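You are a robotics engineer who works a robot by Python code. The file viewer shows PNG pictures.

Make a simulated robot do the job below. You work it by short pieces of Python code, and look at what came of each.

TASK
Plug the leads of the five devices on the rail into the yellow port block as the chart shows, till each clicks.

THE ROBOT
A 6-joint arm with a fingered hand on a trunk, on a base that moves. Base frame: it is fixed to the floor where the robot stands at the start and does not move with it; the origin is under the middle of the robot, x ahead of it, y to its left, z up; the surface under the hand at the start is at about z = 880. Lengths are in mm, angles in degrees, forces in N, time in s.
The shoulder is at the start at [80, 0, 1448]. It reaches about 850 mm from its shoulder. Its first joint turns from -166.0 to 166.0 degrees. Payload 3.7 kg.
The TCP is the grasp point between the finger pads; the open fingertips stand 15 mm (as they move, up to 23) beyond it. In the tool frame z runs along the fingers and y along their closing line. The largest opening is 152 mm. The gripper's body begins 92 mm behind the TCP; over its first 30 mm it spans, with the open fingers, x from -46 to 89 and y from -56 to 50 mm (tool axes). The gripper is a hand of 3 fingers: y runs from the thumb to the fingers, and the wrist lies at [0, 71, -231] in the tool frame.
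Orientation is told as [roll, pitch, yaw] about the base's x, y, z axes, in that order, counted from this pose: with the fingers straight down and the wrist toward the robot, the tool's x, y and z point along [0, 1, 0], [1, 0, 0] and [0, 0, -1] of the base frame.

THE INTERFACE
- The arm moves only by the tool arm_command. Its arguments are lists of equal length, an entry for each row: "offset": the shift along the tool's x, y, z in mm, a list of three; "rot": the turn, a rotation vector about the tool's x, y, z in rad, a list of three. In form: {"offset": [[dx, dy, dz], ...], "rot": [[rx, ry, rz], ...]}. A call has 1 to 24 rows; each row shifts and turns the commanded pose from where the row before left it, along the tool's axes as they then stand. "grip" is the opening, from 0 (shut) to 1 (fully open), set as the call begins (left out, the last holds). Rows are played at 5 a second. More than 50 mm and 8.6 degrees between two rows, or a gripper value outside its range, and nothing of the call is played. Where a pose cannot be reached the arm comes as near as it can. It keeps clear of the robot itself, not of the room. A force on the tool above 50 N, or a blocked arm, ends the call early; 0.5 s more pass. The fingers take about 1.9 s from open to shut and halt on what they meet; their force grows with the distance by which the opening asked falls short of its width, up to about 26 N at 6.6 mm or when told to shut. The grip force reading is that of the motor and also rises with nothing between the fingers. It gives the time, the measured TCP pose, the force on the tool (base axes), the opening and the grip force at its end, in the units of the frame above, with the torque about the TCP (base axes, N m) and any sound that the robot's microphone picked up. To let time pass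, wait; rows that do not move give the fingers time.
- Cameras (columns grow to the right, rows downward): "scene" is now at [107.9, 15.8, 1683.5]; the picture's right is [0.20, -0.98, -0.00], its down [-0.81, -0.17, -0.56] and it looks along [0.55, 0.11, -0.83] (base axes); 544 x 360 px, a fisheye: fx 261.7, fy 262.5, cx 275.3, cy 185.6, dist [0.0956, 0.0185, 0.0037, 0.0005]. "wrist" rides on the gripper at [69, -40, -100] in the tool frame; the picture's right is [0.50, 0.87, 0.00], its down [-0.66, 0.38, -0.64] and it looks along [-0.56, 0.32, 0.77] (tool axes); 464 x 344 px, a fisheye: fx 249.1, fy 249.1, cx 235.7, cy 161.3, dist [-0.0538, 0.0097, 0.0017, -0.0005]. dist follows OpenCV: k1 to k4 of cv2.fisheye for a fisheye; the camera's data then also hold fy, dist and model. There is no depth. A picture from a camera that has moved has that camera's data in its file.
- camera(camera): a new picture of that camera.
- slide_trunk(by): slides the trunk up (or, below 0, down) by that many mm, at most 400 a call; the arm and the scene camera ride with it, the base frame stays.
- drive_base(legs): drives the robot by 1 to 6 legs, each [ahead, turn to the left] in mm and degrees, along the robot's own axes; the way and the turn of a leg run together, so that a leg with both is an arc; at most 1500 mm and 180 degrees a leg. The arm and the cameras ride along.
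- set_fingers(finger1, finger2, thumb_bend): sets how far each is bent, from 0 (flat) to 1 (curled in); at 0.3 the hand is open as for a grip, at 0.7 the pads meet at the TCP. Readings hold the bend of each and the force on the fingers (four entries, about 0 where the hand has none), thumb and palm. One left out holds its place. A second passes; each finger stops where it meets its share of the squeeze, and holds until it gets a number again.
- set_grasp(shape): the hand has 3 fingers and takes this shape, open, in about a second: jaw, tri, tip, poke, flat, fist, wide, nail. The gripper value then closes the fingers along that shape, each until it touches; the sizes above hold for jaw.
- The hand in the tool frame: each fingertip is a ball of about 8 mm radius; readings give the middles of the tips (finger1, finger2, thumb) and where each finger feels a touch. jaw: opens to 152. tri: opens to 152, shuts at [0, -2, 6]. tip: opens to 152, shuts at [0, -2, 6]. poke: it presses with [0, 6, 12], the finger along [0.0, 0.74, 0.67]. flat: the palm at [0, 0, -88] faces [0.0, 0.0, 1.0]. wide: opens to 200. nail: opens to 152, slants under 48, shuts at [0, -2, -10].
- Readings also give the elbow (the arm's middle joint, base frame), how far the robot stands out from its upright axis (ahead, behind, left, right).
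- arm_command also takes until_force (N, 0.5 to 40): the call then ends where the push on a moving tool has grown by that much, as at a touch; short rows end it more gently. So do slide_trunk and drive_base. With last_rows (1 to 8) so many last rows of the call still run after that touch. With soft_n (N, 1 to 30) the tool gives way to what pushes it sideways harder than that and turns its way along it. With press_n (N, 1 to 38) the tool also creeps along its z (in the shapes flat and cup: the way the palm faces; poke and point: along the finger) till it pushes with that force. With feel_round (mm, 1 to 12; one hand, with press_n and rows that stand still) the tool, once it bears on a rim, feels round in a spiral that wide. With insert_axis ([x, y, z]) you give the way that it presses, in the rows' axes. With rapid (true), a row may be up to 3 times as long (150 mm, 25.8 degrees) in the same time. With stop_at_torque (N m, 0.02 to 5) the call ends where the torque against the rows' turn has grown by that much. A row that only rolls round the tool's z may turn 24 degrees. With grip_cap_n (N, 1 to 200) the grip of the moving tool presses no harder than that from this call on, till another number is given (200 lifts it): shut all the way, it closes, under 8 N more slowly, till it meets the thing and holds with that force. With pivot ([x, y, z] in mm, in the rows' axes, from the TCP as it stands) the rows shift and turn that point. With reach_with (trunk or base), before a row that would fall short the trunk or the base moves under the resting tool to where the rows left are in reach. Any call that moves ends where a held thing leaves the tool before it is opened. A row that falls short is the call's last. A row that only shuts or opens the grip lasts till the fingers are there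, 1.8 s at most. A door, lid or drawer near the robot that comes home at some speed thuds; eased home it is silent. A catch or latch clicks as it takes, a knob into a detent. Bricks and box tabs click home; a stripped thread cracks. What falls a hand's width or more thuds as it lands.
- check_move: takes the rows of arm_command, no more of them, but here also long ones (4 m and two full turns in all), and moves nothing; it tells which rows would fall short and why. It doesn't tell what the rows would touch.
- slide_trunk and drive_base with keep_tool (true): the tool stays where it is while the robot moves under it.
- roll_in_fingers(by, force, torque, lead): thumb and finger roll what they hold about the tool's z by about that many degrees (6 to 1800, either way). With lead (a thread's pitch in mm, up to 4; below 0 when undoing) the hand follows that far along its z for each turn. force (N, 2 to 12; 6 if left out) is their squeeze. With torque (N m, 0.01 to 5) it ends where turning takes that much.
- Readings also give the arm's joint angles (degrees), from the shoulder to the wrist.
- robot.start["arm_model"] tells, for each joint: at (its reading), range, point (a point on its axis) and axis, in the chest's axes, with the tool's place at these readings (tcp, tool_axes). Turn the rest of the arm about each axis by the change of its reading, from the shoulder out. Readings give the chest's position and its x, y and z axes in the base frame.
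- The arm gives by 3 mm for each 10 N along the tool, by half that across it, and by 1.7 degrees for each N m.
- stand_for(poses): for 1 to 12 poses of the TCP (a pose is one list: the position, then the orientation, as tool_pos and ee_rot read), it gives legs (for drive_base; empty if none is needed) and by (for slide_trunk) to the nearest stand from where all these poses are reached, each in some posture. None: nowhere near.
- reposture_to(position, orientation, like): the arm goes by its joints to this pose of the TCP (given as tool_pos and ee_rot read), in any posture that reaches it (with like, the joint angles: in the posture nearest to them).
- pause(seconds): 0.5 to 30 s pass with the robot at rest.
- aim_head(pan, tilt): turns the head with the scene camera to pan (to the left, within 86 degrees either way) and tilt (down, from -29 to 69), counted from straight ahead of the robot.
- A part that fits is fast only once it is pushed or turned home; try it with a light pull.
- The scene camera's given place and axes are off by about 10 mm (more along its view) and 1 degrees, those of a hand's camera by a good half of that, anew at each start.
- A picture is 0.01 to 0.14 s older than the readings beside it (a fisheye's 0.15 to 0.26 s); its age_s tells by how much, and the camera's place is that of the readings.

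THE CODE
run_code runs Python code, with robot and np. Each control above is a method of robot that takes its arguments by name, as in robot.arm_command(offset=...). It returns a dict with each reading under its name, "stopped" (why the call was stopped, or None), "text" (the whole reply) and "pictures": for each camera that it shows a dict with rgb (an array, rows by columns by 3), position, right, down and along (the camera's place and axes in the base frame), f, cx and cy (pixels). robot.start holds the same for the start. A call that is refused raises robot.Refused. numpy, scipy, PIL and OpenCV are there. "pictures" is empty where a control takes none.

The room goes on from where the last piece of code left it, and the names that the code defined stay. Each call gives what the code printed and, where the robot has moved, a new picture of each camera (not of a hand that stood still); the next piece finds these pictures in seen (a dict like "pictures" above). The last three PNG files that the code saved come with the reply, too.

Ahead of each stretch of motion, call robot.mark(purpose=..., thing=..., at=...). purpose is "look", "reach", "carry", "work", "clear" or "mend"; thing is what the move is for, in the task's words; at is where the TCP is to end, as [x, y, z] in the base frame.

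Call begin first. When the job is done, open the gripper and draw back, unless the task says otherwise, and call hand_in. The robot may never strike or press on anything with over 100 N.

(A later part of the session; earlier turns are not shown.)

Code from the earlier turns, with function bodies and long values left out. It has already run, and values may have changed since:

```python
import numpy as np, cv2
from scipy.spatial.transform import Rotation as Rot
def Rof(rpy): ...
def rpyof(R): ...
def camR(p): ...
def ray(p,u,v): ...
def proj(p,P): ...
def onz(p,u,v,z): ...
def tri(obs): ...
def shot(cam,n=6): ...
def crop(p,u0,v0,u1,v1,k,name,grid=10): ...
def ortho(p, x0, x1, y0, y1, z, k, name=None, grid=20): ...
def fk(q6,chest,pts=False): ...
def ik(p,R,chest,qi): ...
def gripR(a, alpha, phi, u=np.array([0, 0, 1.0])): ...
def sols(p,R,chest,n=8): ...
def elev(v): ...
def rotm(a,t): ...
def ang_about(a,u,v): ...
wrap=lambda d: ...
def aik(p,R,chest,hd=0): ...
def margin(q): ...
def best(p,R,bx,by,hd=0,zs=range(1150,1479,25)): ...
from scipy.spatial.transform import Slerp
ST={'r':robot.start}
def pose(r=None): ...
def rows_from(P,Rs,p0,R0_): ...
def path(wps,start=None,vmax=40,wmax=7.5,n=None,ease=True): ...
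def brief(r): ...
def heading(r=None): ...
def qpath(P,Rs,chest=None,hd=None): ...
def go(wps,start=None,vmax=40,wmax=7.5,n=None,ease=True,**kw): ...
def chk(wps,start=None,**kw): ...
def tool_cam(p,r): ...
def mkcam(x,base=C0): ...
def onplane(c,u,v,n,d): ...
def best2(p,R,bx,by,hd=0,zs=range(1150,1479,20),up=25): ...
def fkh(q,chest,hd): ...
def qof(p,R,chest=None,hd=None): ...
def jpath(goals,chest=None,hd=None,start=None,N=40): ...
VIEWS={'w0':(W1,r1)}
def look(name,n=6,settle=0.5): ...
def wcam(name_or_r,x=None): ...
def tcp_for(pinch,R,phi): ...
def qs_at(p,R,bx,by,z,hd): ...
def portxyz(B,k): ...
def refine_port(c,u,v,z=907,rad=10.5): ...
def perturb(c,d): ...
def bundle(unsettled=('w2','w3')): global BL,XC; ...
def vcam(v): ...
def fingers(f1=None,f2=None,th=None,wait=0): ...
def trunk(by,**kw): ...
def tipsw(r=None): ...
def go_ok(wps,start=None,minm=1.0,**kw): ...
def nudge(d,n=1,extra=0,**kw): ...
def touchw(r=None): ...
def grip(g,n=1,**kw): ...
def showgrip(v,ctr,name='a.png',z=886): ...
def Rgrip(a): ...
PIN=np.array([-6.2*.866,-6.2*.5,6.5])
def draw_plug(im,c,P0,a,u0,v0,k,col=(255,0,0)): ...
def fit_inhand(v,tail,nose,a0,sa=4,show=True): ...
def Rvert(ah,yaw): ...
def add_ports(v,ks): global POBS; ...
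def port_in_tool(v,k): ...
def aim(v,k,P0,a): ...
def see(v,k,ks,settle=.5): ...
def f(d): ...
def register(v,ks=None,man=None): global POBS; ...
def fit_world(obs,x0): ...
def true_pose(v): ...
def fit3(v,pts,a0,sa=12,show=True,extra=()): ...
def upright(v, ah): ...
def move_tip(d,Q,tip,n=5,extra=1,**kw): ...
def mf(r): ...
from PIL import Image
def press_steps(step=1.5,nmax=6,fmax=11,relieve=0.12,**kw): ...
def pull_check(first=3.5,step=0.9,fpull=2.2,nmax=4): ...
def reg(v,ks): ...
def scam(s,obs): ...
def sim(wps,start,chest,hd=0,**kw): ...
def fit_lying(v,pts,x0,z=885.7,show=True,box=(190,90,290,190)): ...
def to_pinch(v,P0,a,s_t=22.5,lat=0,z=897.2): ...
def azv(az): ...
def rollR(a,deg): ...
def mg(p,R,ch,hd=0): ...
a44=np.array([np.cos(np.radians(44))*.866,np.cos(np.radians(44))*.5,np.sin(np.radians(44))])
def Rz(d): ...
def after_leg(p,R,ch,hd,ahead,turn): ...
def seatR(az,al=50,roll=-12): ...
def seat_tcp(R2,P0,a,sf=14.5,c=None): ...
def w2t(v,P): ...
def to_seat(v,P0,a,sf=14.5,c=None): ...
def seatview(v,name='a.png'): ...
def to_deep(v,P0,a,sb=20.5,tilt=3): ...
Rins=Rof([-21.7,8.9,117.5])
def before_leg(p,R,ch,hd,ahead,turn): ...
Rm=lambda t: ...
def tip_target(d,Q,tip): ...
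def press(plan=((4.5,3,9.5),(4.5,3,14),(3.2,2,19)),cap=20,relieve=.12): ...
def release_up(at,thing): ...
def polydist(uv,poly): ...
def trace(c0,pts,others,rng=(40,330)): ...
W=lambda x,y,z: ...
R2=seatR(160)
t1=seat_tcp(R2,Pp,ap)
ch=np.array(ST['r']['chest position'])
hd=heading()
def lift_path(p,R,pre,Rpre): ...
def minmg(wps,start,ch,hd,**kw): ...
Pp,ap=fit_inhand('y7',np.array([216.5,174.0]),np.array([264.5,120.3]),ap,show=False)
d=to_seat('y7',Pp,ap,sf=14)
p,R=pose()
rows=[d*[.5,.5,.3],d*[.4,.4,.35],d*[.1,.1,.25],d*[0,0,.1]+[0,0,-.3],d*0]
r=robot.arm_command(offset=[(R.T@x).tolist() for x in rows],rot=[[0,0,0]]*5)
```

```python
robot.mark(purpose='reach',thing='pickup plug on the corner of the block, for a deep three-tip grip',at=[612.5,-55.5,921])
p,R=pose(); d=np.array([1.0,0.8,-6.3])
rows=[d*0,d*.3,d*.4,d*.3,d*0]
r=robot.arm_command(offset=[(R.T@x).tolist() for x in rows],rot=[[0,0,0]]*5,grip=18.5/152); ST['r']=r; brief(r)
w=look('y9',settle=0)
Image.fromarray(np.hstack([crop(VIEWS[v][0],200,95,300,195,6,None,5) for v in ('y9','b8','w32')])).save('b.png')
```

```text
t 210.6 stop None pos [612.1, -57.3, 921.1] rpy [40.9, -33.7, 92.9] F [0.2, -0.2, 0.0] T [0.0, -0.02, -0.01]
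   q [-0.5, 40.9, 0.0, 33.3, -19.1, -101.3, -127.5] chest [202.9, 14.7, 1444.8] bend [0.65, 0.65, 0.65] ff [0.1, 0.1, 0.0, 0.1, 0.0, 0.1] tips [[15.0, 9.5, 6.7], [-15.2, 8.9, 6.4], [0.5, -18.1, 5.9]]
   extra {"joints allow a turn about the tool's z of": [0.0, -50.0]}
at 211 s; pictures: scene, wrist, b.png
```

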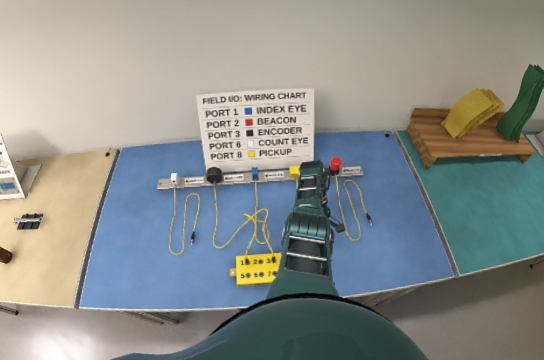

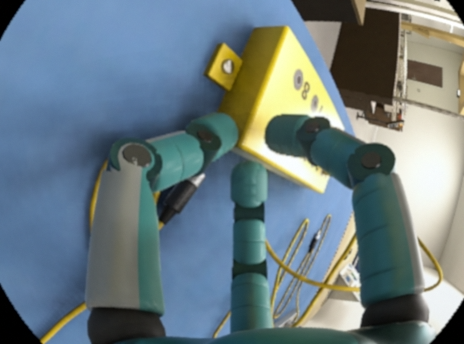

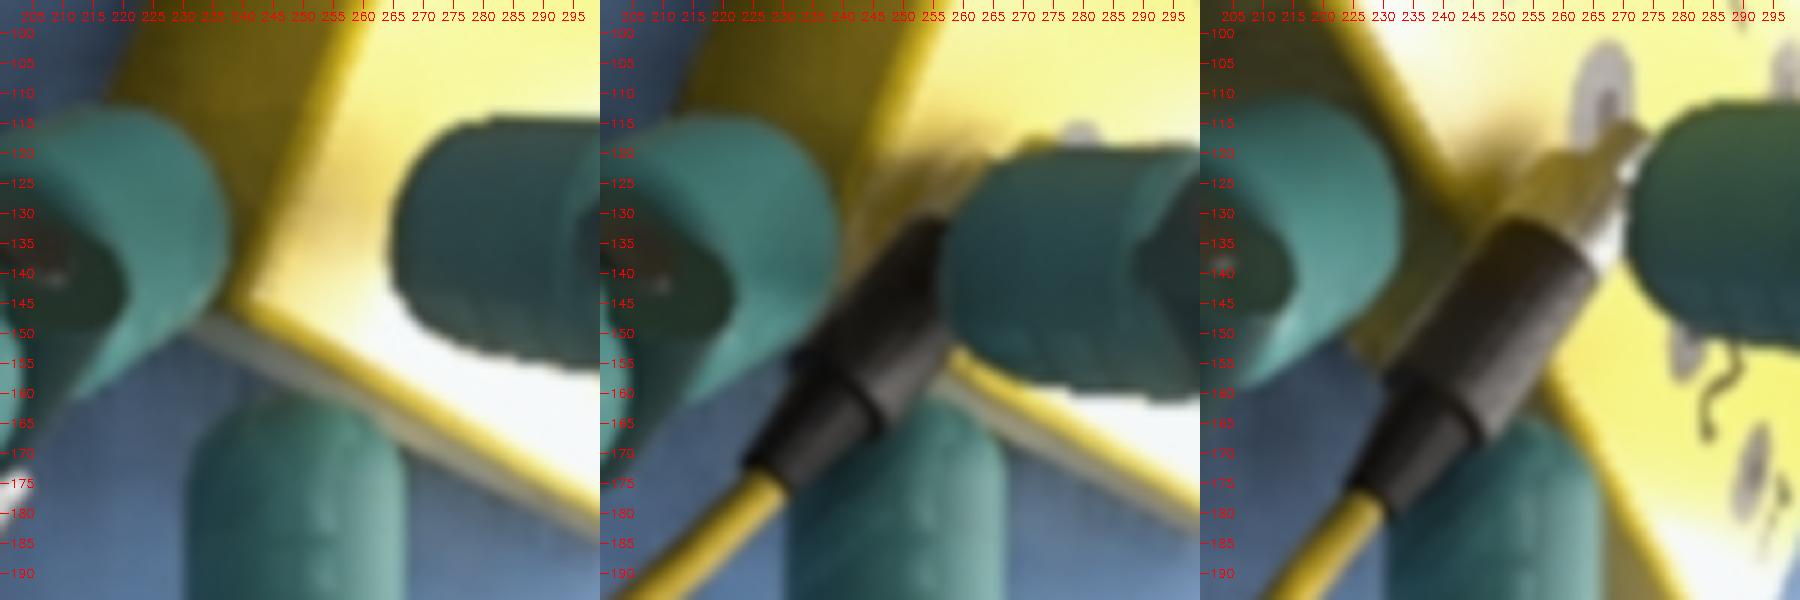

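```python
register('y9',man={8:(298.7,79.2),7:(315,103)})
ortho(vcam('y9'),590,720,-150,-10,885.7,7,'a.png',10)
s=shot('scene'); crop(s,220,150,400,310,6,'b.png',10)
crop(VIEWS['y9'][0],140,150,230,240,10,'c.png',5);
```

```text
y9 VD [ 0.52  0.11 -0.04 -0.   -0.01 -0.04] res [ 0.  -0.1 -0.1  0.2]
at 211 s; pictures: a.png, b.png, c.png
```

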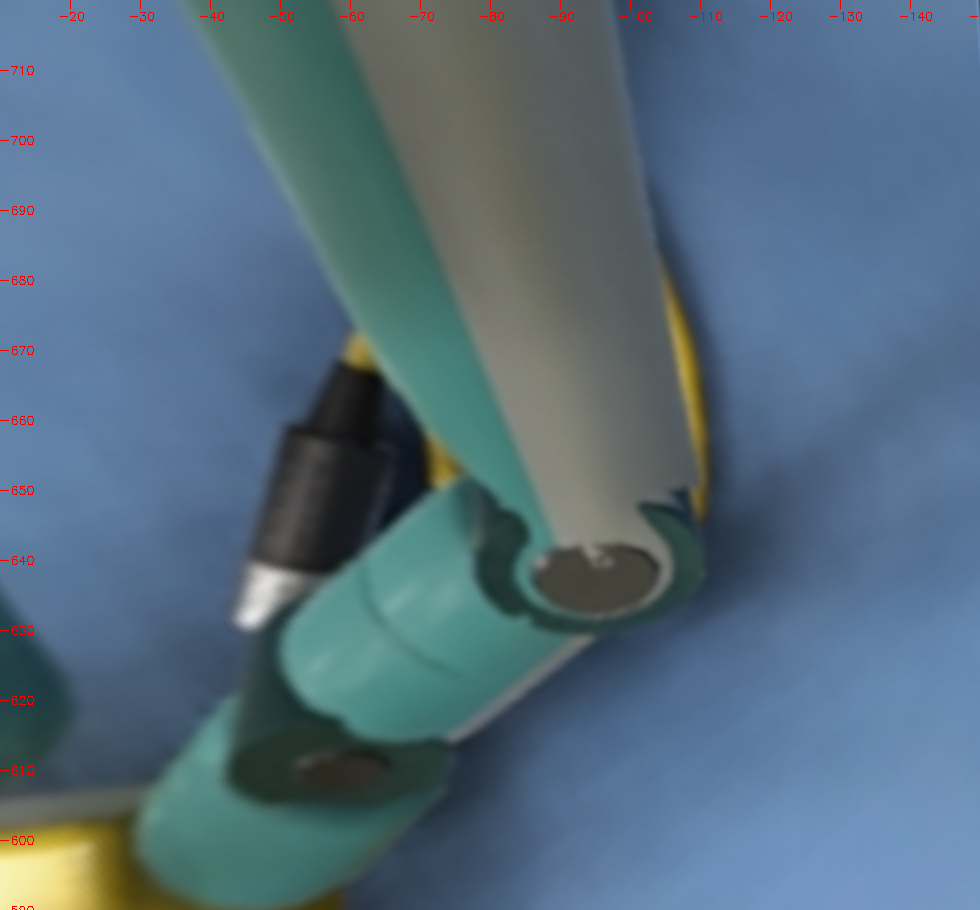

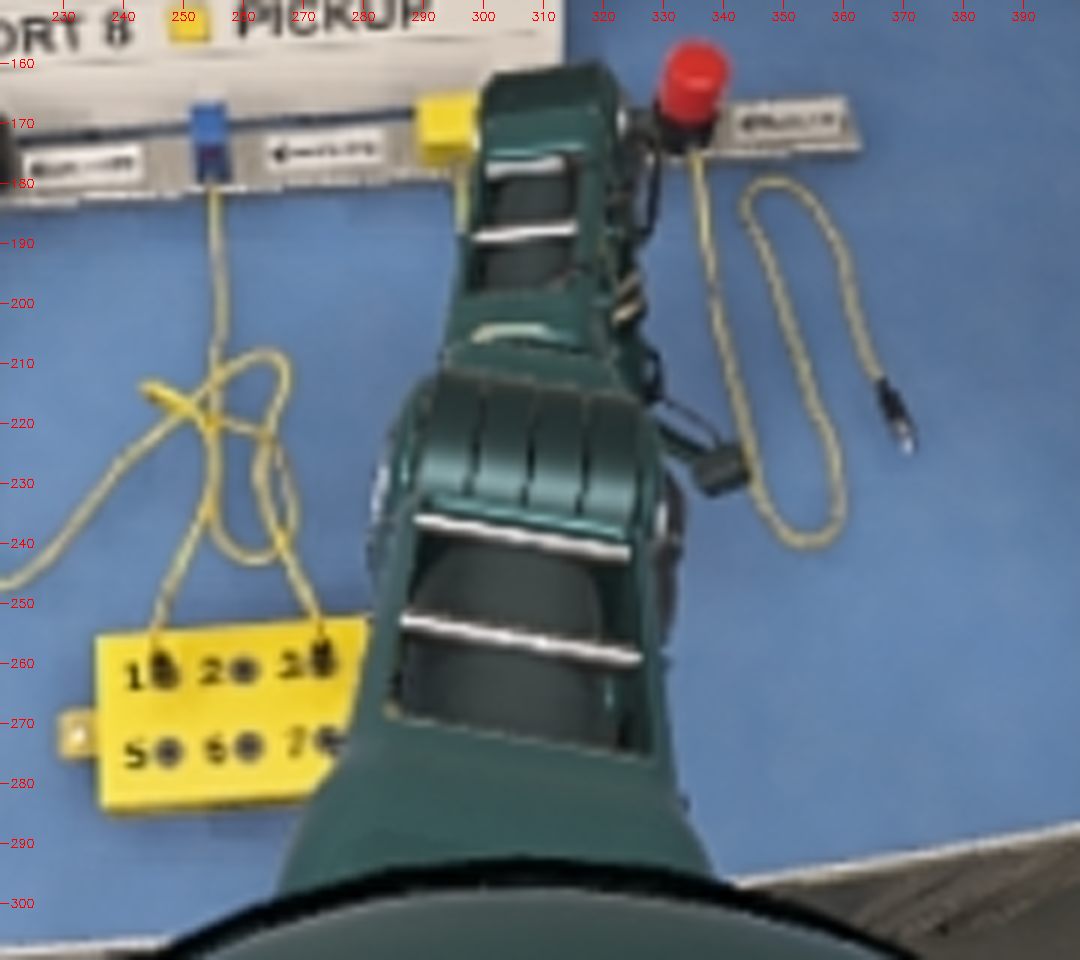

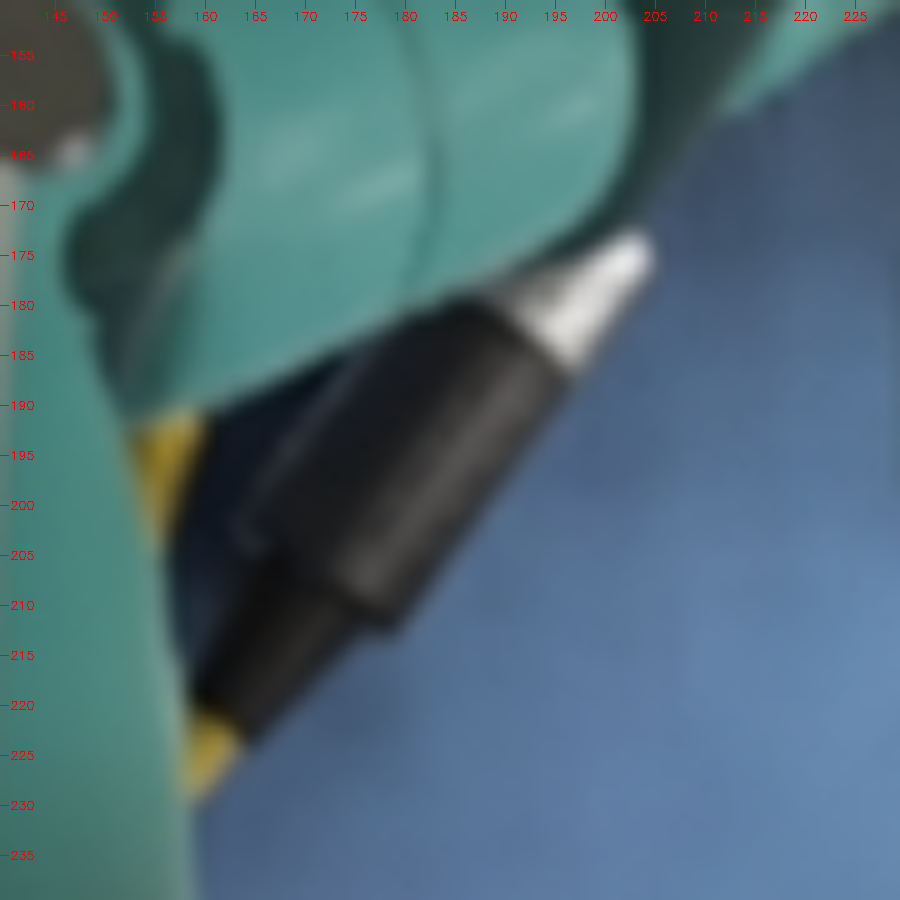

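```python
print(VIEWS['y8'][1]['opening'],VIEWS['b7'][1]['opening'],VIEWS['y7'][1]['opening'])
Pw,aw=fit_lying('y9',[(27.5,(171.3,206.8)),(37.5,(161,222)),(9.5,(189.5,183.5))],(631,-50,163),box=(140,150,230,240))
Ry=Rgrip(aw); ty=Pw-21.5*aw+[0,0,3.8]-Ry@PIN; print(ty)
ch=np.array(ST['r']['chest position']); hd=heading(); print(ch,hd)
for ahead in (0,15,30,45):
    for dz in (-30,-15,0,15):
        c2=ch+ahead*azv(hd)+[0,0,dz]
        print(ahead,dz,[round(x,1) for x in (mg(ty,Ry,c2,hd),mg(ty-18*aw+[0,0,3],Ry,c2,hd),mg(ty+[0,0,20],Ry,c2,hd),mg(t1+[0,0,8],R2,c2,hd),mg(t1+30*azv(160)+[0,0,8],R2,c2,hd),mg(t1-[0,0,8],R2,c2,hd))])
```

```text
7.9 11.0 7.7
nut front [630.36 -50.71 885.7 ] az 163.0 res [-0.03  0.72  0.57 -1.24 -0.69  0.43] | ball mid: s -14.6 lateral 9.8 z 910.7 skew -2.2
[651.12 -56.56 898.47]
[ 202.9   14.7 1444.8] -10.65485032041735
0 -30 [-99, -99, np.float64(4.4), np.float64(0.1), np.float64(-5.4), np.float64(4.1)]
0 -15 [-99, -99, -99, np.float64(3.9), np.float64(-2.2), np.float64(8.5)]
0 0 [-99, -99, -99, np.float64(8.2), np.float64(1.3), np.float64(9.6)]
0 15 [-99, -99, -99, np.float64(10.0), np.float64(5.0), np.float64(1.3)]
15 -30 [np.float64(6.4), -99, np.float64(6.9), np.float64(-2.9), np.float64(-7.5), np.float64(0.8)]
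15 -15 [-99, -99, np.float64(8.4), np.float64(0.6), np.float64(-4.4), np.float64(4.6)]
15 0 [-99, -99, -99, np.float64(4.3), np.float64(-1.1), np.float64(8.8)]
15 15 [-99, -99, -99, np.float64(8.5), np.float64(2.4), np.float64(11.4)]
30 -30 [np.float64(8.2), np.float64(5.9), np.float64(3.0), np.float64(-5.3), np.float64(-9.3), np.float64(-1.8)]
30 -15 [np.float64(9.1), -99, np.float64(6.8), np.float64(-2.0), np.float64(-6.3), np.float64(1.6)]
30 0 [-99, -99, np.float64(10.7), np.float64(1.4), np.float64(-3.1), np.float64(5.4)]
30 15 [-99, -99, np.float64(4.6), np.float64(5.1), np.float64(0.2), np.float64(9.6)]
45 -30 [np.float64(4.5), np.float64(8.2), np.float64(0.0), np.float64(-7.4), np.float64(-10.9), np.float64(-4.0)]
45 -15 [np.float64(8.4), np.float64(8.9), np.float64(3.3), np.float64(-4.2), np.float64(-7.9), np.float64(-0.7)]
45 0 [np.float64(10.8), -99, np.float64(7.0), np.float64(-1.0), np.float64(-4.8), np.float64(2.8)]
45 15 [np.float64(4.4), -99, np.float64(11.4), np.float64(2.5), np.float64(-1.6), np.float64(6.5)]
at 211 s; pictures: a.png
```

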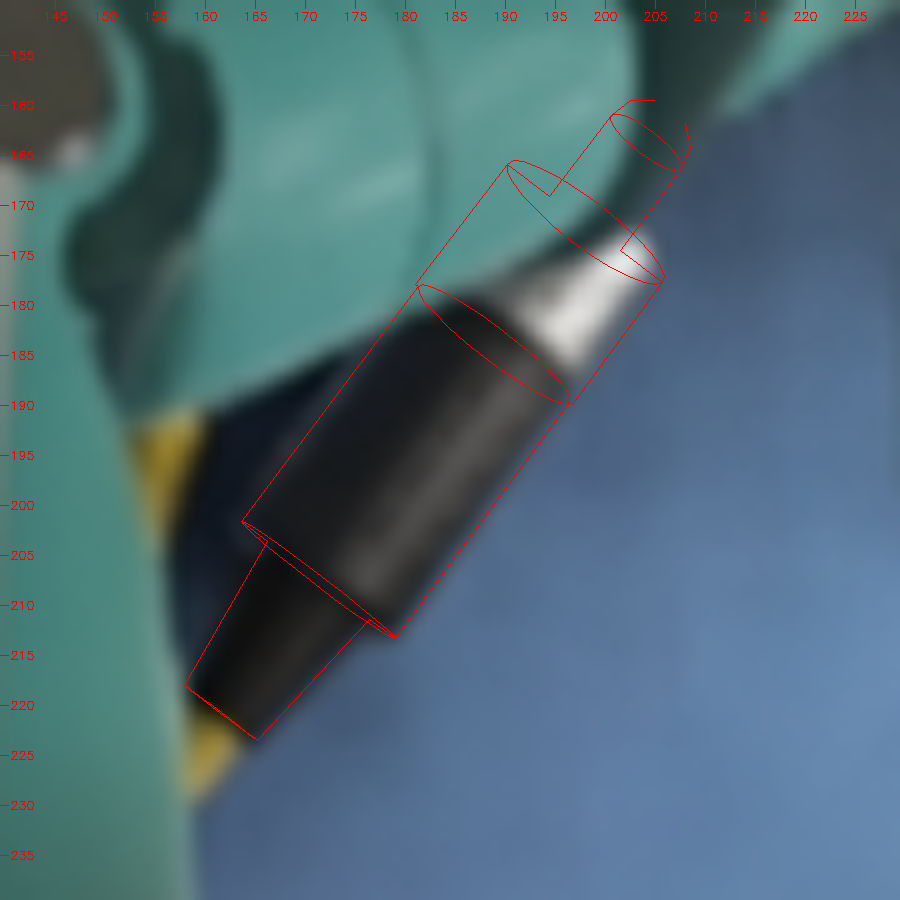

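```python
robot.mark(purpose='mend',thing='pick up the fallen pickup plug',at=np.round(ty).tolist())
r=robot.drive_base(legs=[[42,0]]); ST['r']=r; brief(r)
go_ok([(ty+[3,2,31],Ry)],wmax=6,grip=19/152)
trunk(-16)
w=look('y10',settle=.6); brief(ST['r'])
im=ortho(wcam('y10'),610,720,-115,-25,883,8,None,10)
for t in tipsw(): cv2.circle(im,(int((-25-t[1])*8),int((720-t[0])*8)),8*8,(255,0,0),1)
Image.fromarray(im).save('a.png'); crop(w,120,70,300,250,6,'b.png',10); print(tipsw())
```

```text
t 212.0 stop None pos [655.7, -64.8, 918.5] rpy [41.1, -33.7, 92.7] F [0.2, 0.6, 0.9] T [0.01, 0.06, 0.03]
   q [-0.5, 40.9, 0.0, 33.4, -19.1, -101.3, -127.5] chest [247.6, 6.2, 1445.2] bend [0.65, 0.65, 0.65] ff [0.0, 0.1, 0.0, 0.0, 0.1, 0.0] tips [[15.0, 9.5, 6.7], [-15.2, 8.9, 6.4], [0.5, -18.1, 5.9]]
t 213.5 stop None pos [650.5, -54.3, 932.2] rpy [40.8, -17.5, 95.1] F [-0.1, -0.2, -0.7] T [0.02, 0.04, 0.0]
   q [-8.5, 34.7, 0.0, 48.6, -32.1, -110.6, -122.2] chest [241.5, 6.1, 1444.9] bend [0.65, 0.65, 0.65] ff [0.0, 0.0, 0.0, 0.0, 0.1, 0.1] tips [[15.0, 9.5, 6.7], [-15.2, 8.9, 6.4], [0.5, -18.1, 5.9]]
   extra {"joints allow a turn about the tool's z of": [20.0, -60.0]}
t 214.4 stop None pos [650.2, -53.2, 916.3] rpy [41.0, -17.7, 95.2] F [0.2, -1.0, -0.9] T [-0.03, -0.01, -0.01]
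   q [-8.5, 35.0, 0.0, 47.8, -31.9, -110.2, -122.0] chest [242.8, 7.2, 1430.2] bend [0.65, 0.65, 0.65] ff [0.0, 0.1, 0.1, 0.1, 0.0, 0.0] tips [[15.0, 9.5, 6.7], [-15.2, 8.9, 6.4], [0.5, -18.1, 5.9]]
t 215.0 stop None pos [650.2, -53.2, 916.2] rpy [41.0, -17.7, 95.2] F [0.6, 0.2, 0.9] T [-0.02, 0.03, -0.01]
   q [-8.5, 35.0, 0.0, 47.9, -31.9, -110.2, -122.0] chest [242.7, 7.2, 1430.2] bend [0.65, 0.65, 0.65] ff [0.0, 0.0, 0.0, 0.1, 0.1, 0.0] tips [[15.0, 9.5, 6.7], [-15.2, 8.9, 6.4], [0.5, -18.1, 5.9]]
   extra {'mean force': [-0.44, -0.17, 0.09]}
[[633.86 -47.06 923.65]
 [656.27 -39.62 904.8 ]
 [647.42 -69.51 906.77]]
at 215 s; pictures: scene, wrist, a.png, b.png
```

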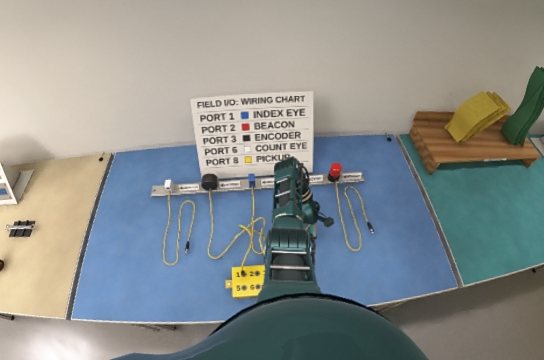

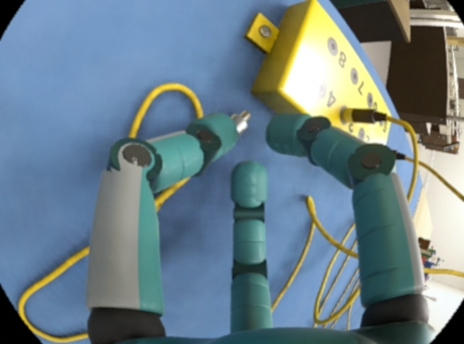

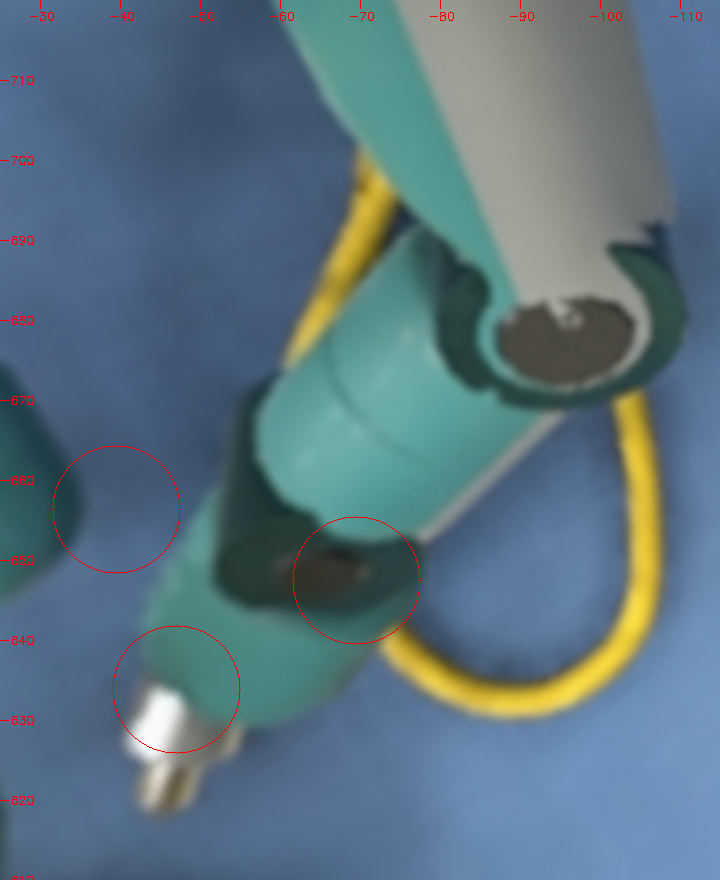

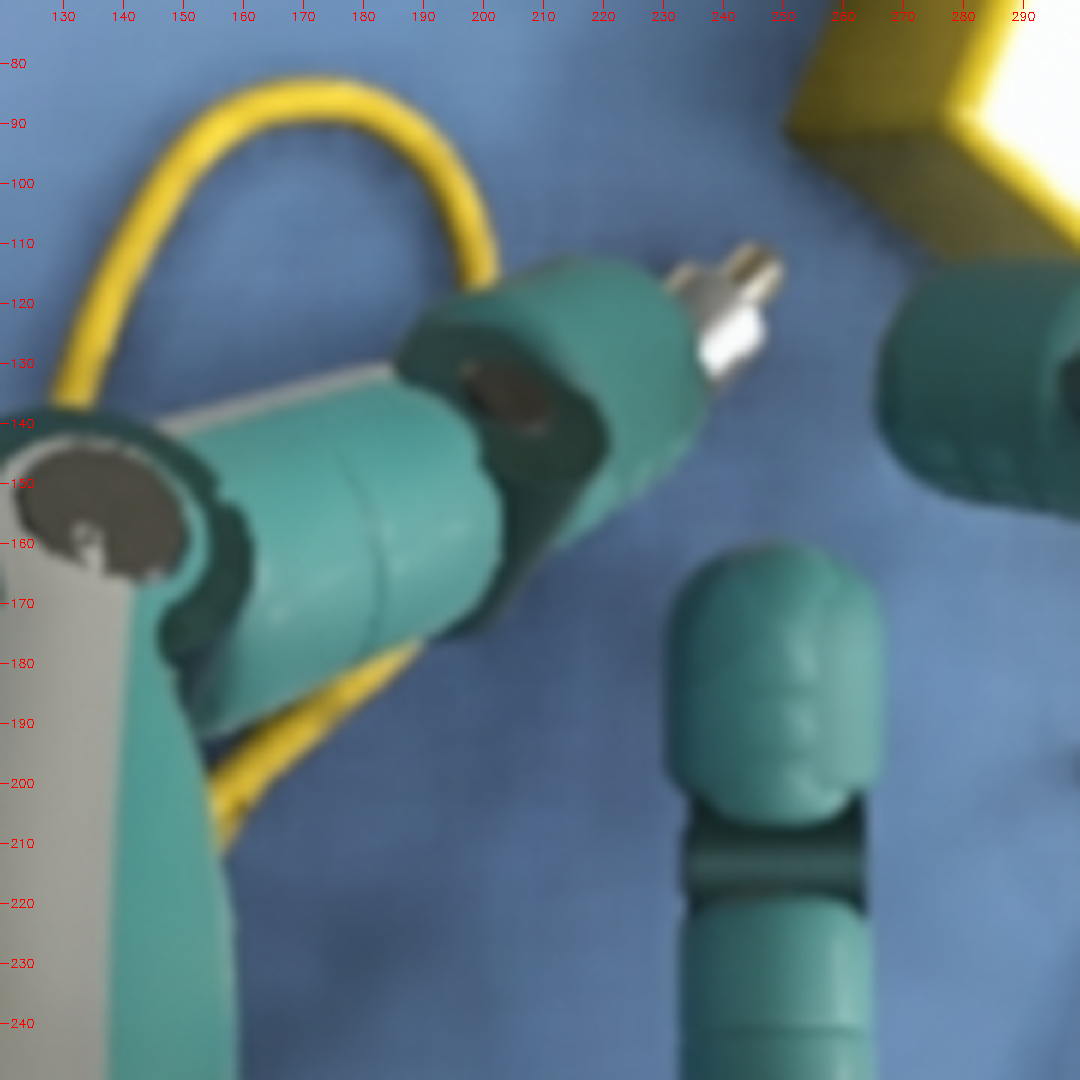

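```python
c=wcam('y10'); nose=onz(c,245.8,115.2,885.7); P0w=nose-6.3*aw; print(P0w,Pw)
n=np.array([-aw[1],aw[0],0]); p,R=pose(); T=tipsw(VIEWS['y10'][1]); m=(T[1]+T[2])/2; o=p-m
def W(s,lat,z):
    q=P0w-s*aw+lat*n+o; q[2]=z; return (q,R)
wps=[W(10,-3.2,906),W(9.5,-3.2,899.3)]
go_ok(wps,vmax=5)
w=look('y11',settle=0); crop(w,150,70,300,220,7,'b.png',10); print(tipsw())
```

```text
[628.63 -49.08 885.7 ] [630.36 -50.71 885.7 ]
t 216.6 stop None pos [637.6, -48.0, 900.2] rpy [41.0, -17.7, 95.2] F [-0.9, -0.6, 3.6] T [-0.06, 0.03, -0.05]
   q [-9.2, 32.7, 0.0, 48.5, -31.4, -109.2, -120.5] chest [241.6, 5.8, 1430.2] bend [0.65, 0.65, 0.65] ff [0.0, 1.6, 0.0, 0.1, 2.7, 0.0] tips [[15.0, 9.5, 6.7], [-15.2, 8.9, 6.4], [0.5, -18.1, 5.9]]
   extra {'touch': [None, [-18.5, 5.0, 13.8], [-5.0, -18.4, 15.0]], "joints allow a turn about the tool's z of": [20.0, -60.0]}
[[621.26 -41.86 907.65]
 [643.67 -34.42 888.8 ]
 [634.82 -64.31 890.77]]
at 217 s; pictures: scene, wrist, b.png
```

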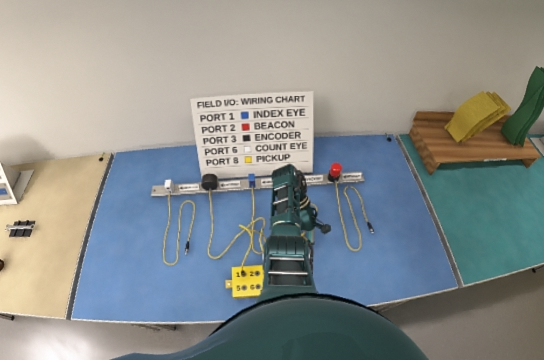

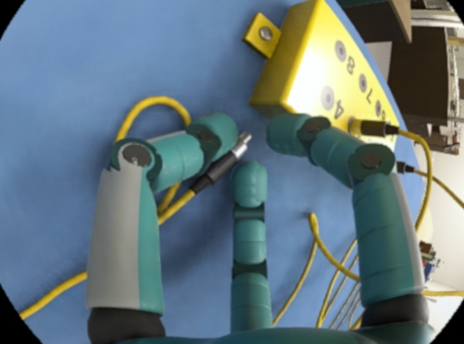

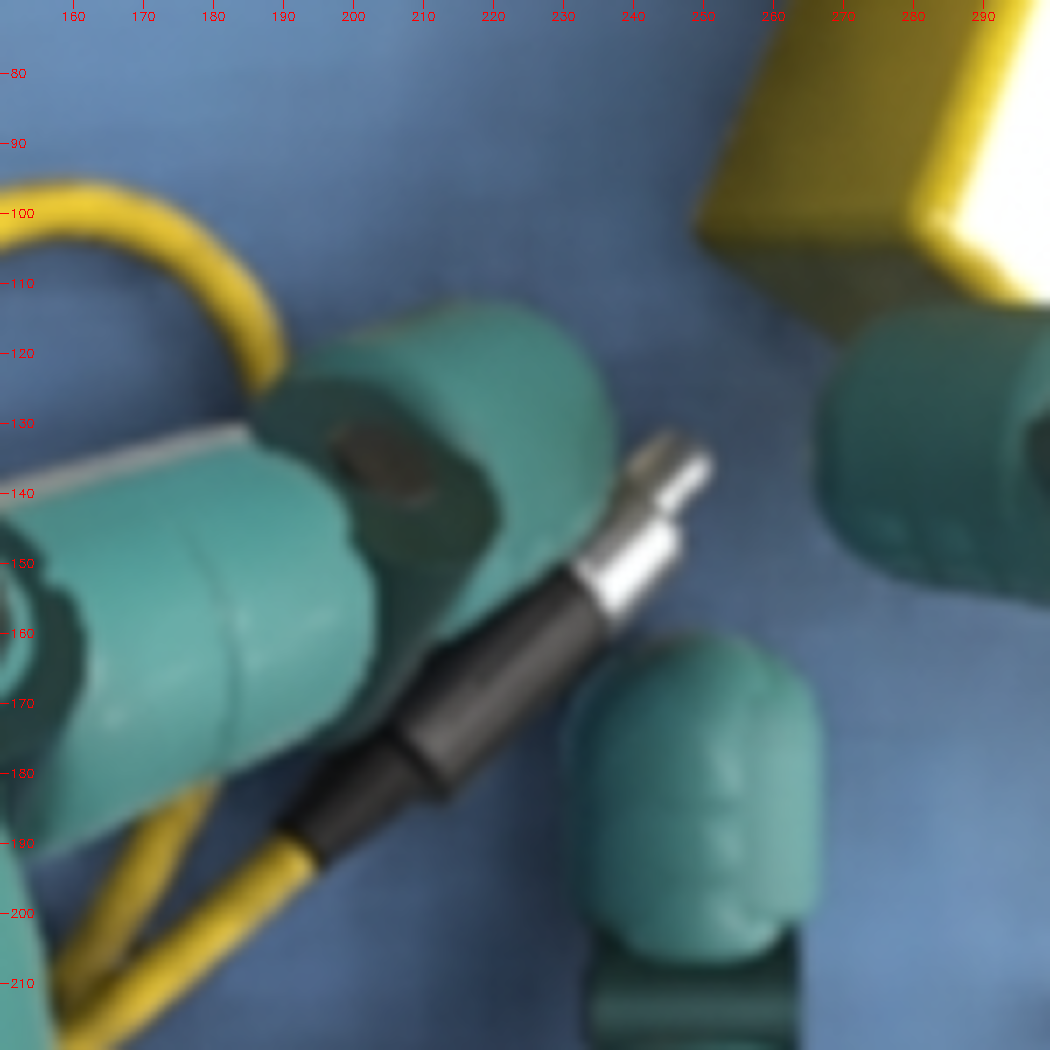

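```python
Pw,aw=fit_lying('y11',[(-6.3,(245.8,136.3)),(27.5,(209,177.5)),(37.5,(192.3,190.5))],(629,-49,163),show=False)
n=np.array([-aw[1],aw[0],0]); d=to_pinch('y11',Pw,aw,s_t=22.5); d[2]=0; print(d)
p,R=pose(); lat=(d@n)*n; ax=d-lat; dn=np.array([0,0,-1.])
rows=[.15*ax+.5*lat+1.0*dn,.25*ax+.5*lat+.3*dn,.25*ax+1.2*n,.25*ax+1.0*n,.1*ax,-1.2*n+.4*dn,-1.0*n+.4*dn,0*n]
r=robot.arm_command(offset=[(R.T@np.array(x,float)).tolist() for x in rows],rot=[[0,0,0]]*len(rows)); ST['r']=r; brief(r)
w=look('y12',settle=0)
Image.fromarray(np.hstack([crop(VIEWS[v][0],170,90,290,210,6,None,5) for v in ('y12','w22a')])).save('b.png'); print(tipsw())
```

```text
nut front [631.8  -47.18 885.7 ] az 160.6 res [ 1.35 -0.41 -2.44  0.01  1.32  0.4 ] | ball mid: s 7.7 lateral -0.4 z 889.8 skew 2.9
[13.78 -5.28  0.  ]
t 218.2 stop None pos [649.4, -54.3, 899.5] rpy [41.3, -17.8, 95.0] F [-4.4, 1.2, 7.9] T [-0.01, 0.11, 0.0]
   q [-8.5, 37.0, 0.0, 39.8, -31.0, -105.5, -118.9] chest [240.4, 6.6, 1429.8] bend [0.65, 0.66, 0.65] ff [0.0, 2.8, 0.0, 0.1, 4.8, 0.0] tips [[15.0, 9.5, 6.7], [-13.9, 8.3, 6.1], [0.4, -16.8, 5.7]]
   extra {'touch': [None, [-21.1, 6.5, 11.7], [-5.2, -17.9, 15.4]], "joints allow a turn about the tool's z of": [10.0, -60.0]}
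[[633.11 -48.14 907.04]
 [654.74 -41.68 888.94]
 [646.64 -69.37 890.54]]
at 218 s; pictures: scene, wrist, b.png
```

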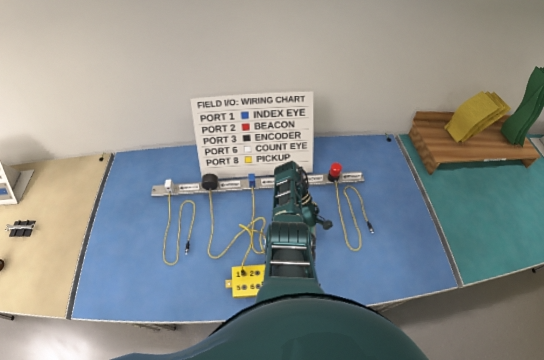

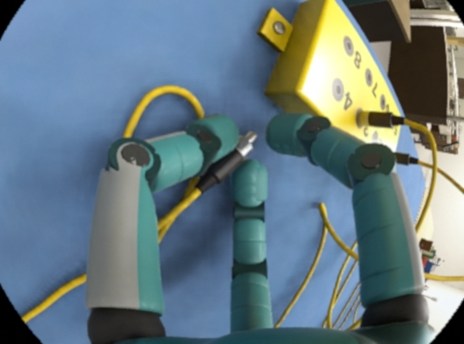

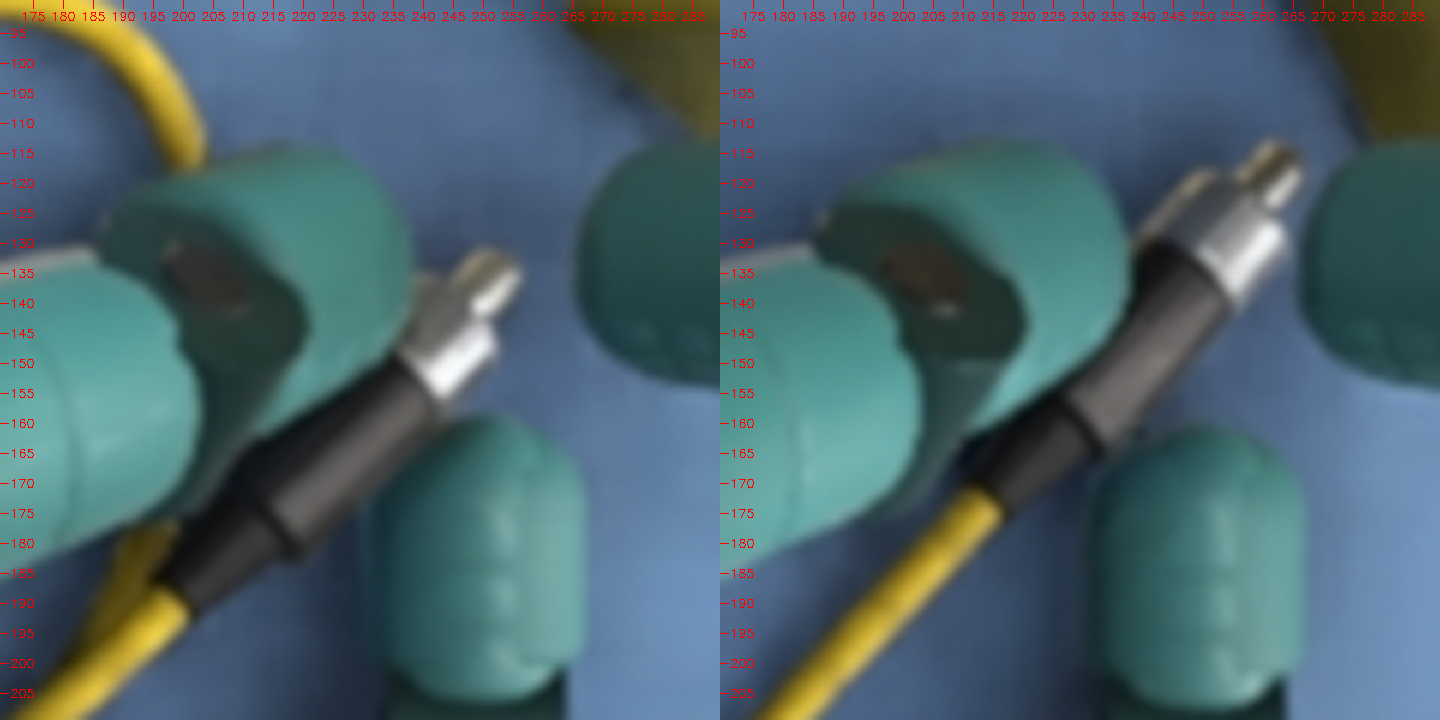

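```python
Pw2,aw2=fit_lying('y12',[(-6.3,(250.8,136.7)),(27.5,(213.5,176.8)),(37.5,(198,190.3))],(643,-53,163),box=(170,110,270,210))
c=wcam('y12'); print('strand',[np.round(onz(c,u,v,882)[:2],1) for u,v in [(185,96),(196,106),(201,116),(195,178),(189,190),(185,198)]])
c=wcam('y11'); print('strand before',[np.round(onz(c,u,v,882)[:2],1) for u,v in [(170,100),(183,112),(187,123),(176,183),(168,197),(161,208)]])
ims=[]
for v in ('y11','y12'):
    im=ortho(wcam(v),610,720,-115,-25,883,7,None,10)
    for t in tipsw(VIEWS[v][1]): cv2.circle(im,(int((-25-t[1])*7),int((720-t[0])*7)),8*7,(255,0,0),1)
    ims.append(im)
Image.fromarray(np.hstack(ims)).save('b.png')
```

```text
nut front [642.16 -50.85 885.7 ] az 159.8 res [ 1.06 -0.4  -1.73  0.34  0.87  0.06] | ball mid: s 9.6 lateral 1.4 z 889.7 skew 3.8
strand [array([639.2, -94.5]), array([640.1, -86.5]), array([643. , -81.2]), array([672.5, -67.1]), array([679.7, -67.1]), array([684.4, -67.1])]
strand before [array([633.5, -93.7]), array([634.8, -84.5]), array([638.3, -79.5]), array([667.8, -69. ]), array([676.2, -69.5]), array([683.1, -70.3])]
at 218 s; pictures: a.png, b.png
```

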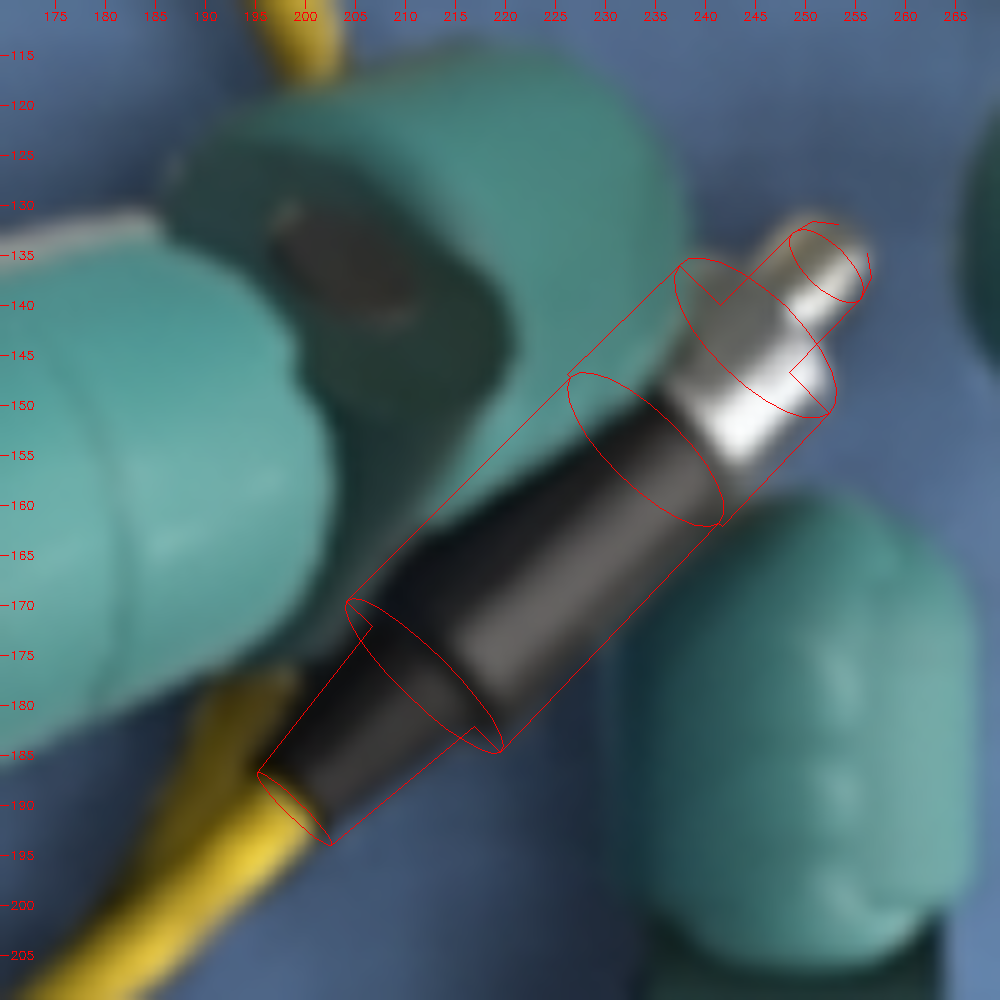

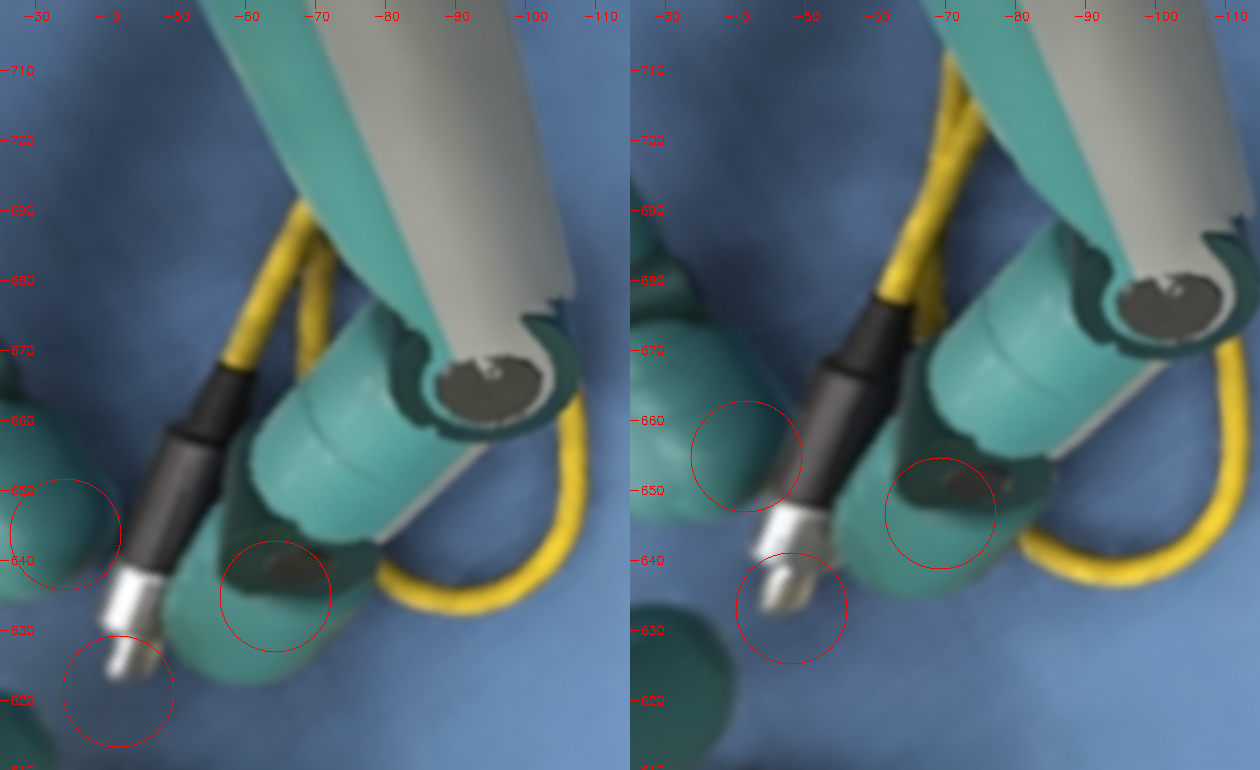

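```python
aw=aw2; n=np.array([-aw[1],aw[0],0]); d=to_pinch('y12',Pw2,aw,s_t=23.5,lat=0); d[2]=0; print(d)
p,R=pose(); lat=(d@n)*n; ax=d-lat; up=np.array([0,0,1.])
print(qs_at(p+d,R,*ST['r']['chest position'],heading()))
rows=[1.2*up+.5*lat,.4*up+.5*lat,.2*ax,.3*ax,.3*ax,.2*ax,0*n]
r=robot.arm_command(offset=[(R.T@np.array(x,float)).tolist() for x in rows],rot=[[0,0,0]]*len(rows),grip=25/152); ST['r']=r; brief(r)
w=look('y13',settle=0)
Image.fromarray(np.hstack([crop(VIEWS[v][0],170,90,290,210,6,None,5) for v in ('y13','w22a')])).save('b.png'); print(tipsw())
```

```text
[13.53 -3.42  0.  ]
(array([  -8.,   43.,   28.,  -30., -100., -116.]), 15)
t 220.3 stop None pos [662.7, -56.8, 901.7] rpy [41.2, -17.9, 95.0] F [-6.2, 1.8, 12.6] T [-0.01, 0.12, -0.03]
   q [-8.2, 42.9, 0.0, 28.3, -30.3, -100.6, -116.4] chest [239.4, 6.1, 1429.7] bend [0.63, 0.63, 0.63] ff [0.0, 7.6, 0.0, 0.0, 4.9, 0.1] tips [[18.5, 11.0, 6.2], [-17.6, 10.4, 6.1], [-0.2, -22.3, 8.2]]
   extra {'touch': [None, [-21.2, 6.4, 15.2], [-5.1, -24.7, 15.6]], "joints allow a turn about the tool's z of": [0.0, -60.0]}
[[644.05 -50.24 912.24]
 [670.59 -41.18 889.5 ]
 [659.15 -76.47 888.85]]
at 220 s; pictures: scene, wrist, b.png
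```

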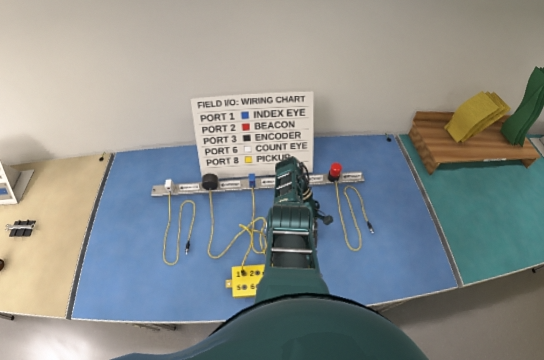

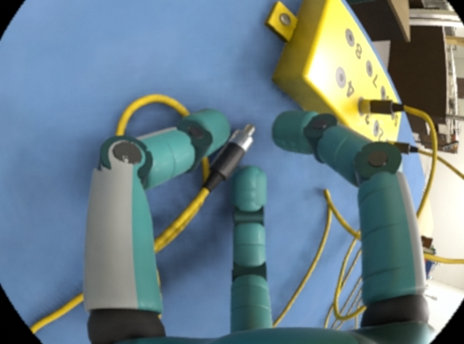

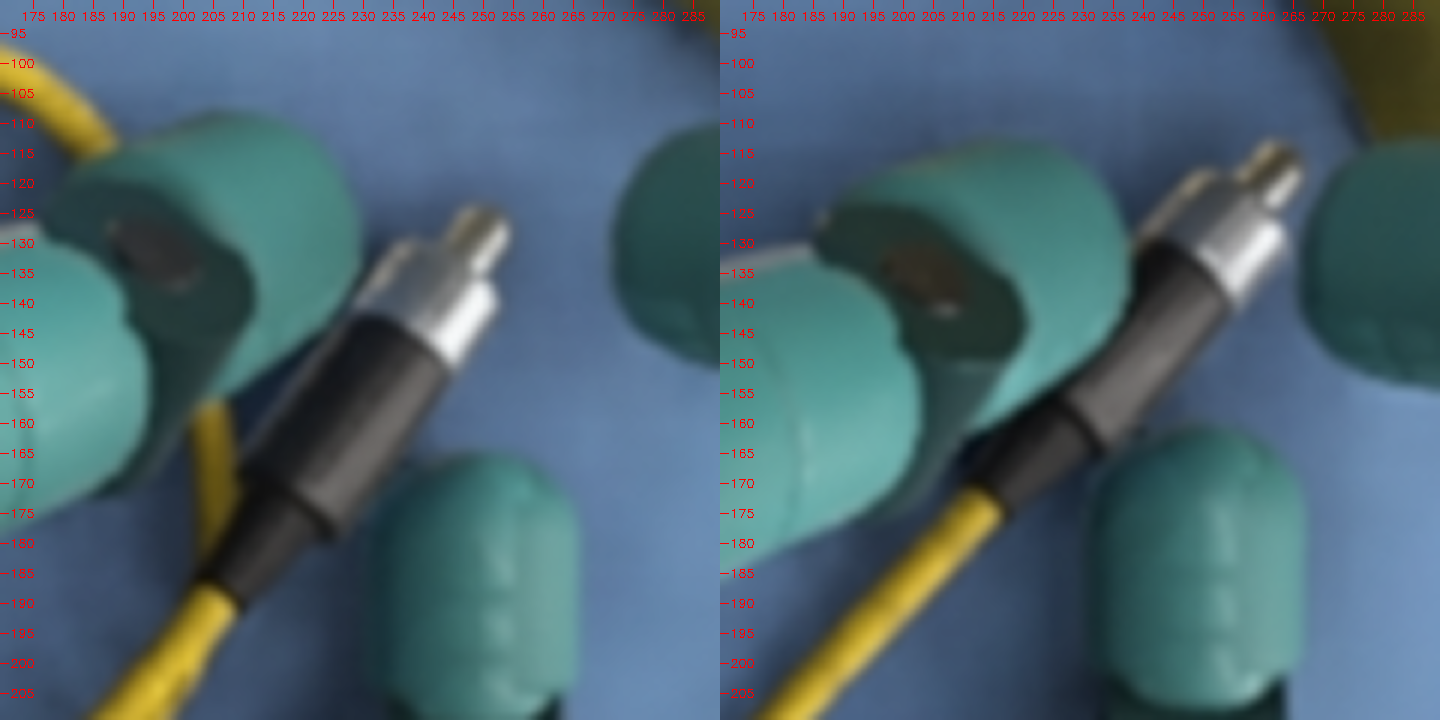

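```python
Pw3,aw3=fit_lying('y13',[(-6.3,(249,129)),(27.5,(217.3,173)),(37.5,(206.3,188.5))],(648,-53,163),box=(170,105,270,205))
c=wcam('y13'); print('strand',[np.round(onz(c,u,v,882)[:2],1) for u,v in [(172,101),(185,113),(205,158),(205.5,170),(205,180),(200,200)]])
im=ortho(c,620,730,-120,-25,883,8,None,10)
for t in tipsw(): cv2.circle(im,(int((-25-t[1])*8),int((730-t[0])*8)),8*8,(255,0,0),1)
Image.fromarray(im).save('b.png')
```

```text
nut front [651.37 -54.4  885.7 ] az 169.4 res [ 1.42 -1.25 -0.7   1.03 -0.34  0.2 ] | ball mid: s 14.1 lateral 1.9 z 889.2 skew -7.3
strand [array([ 657.9, -100.9]), array([659.2, -91.5]), array([673.7, -68.5]), array([679.2, -64.7]), array([684.2, -62.1]), array([695.5, -59. ])]
at 220 s; pictures: a.png, b.png
```

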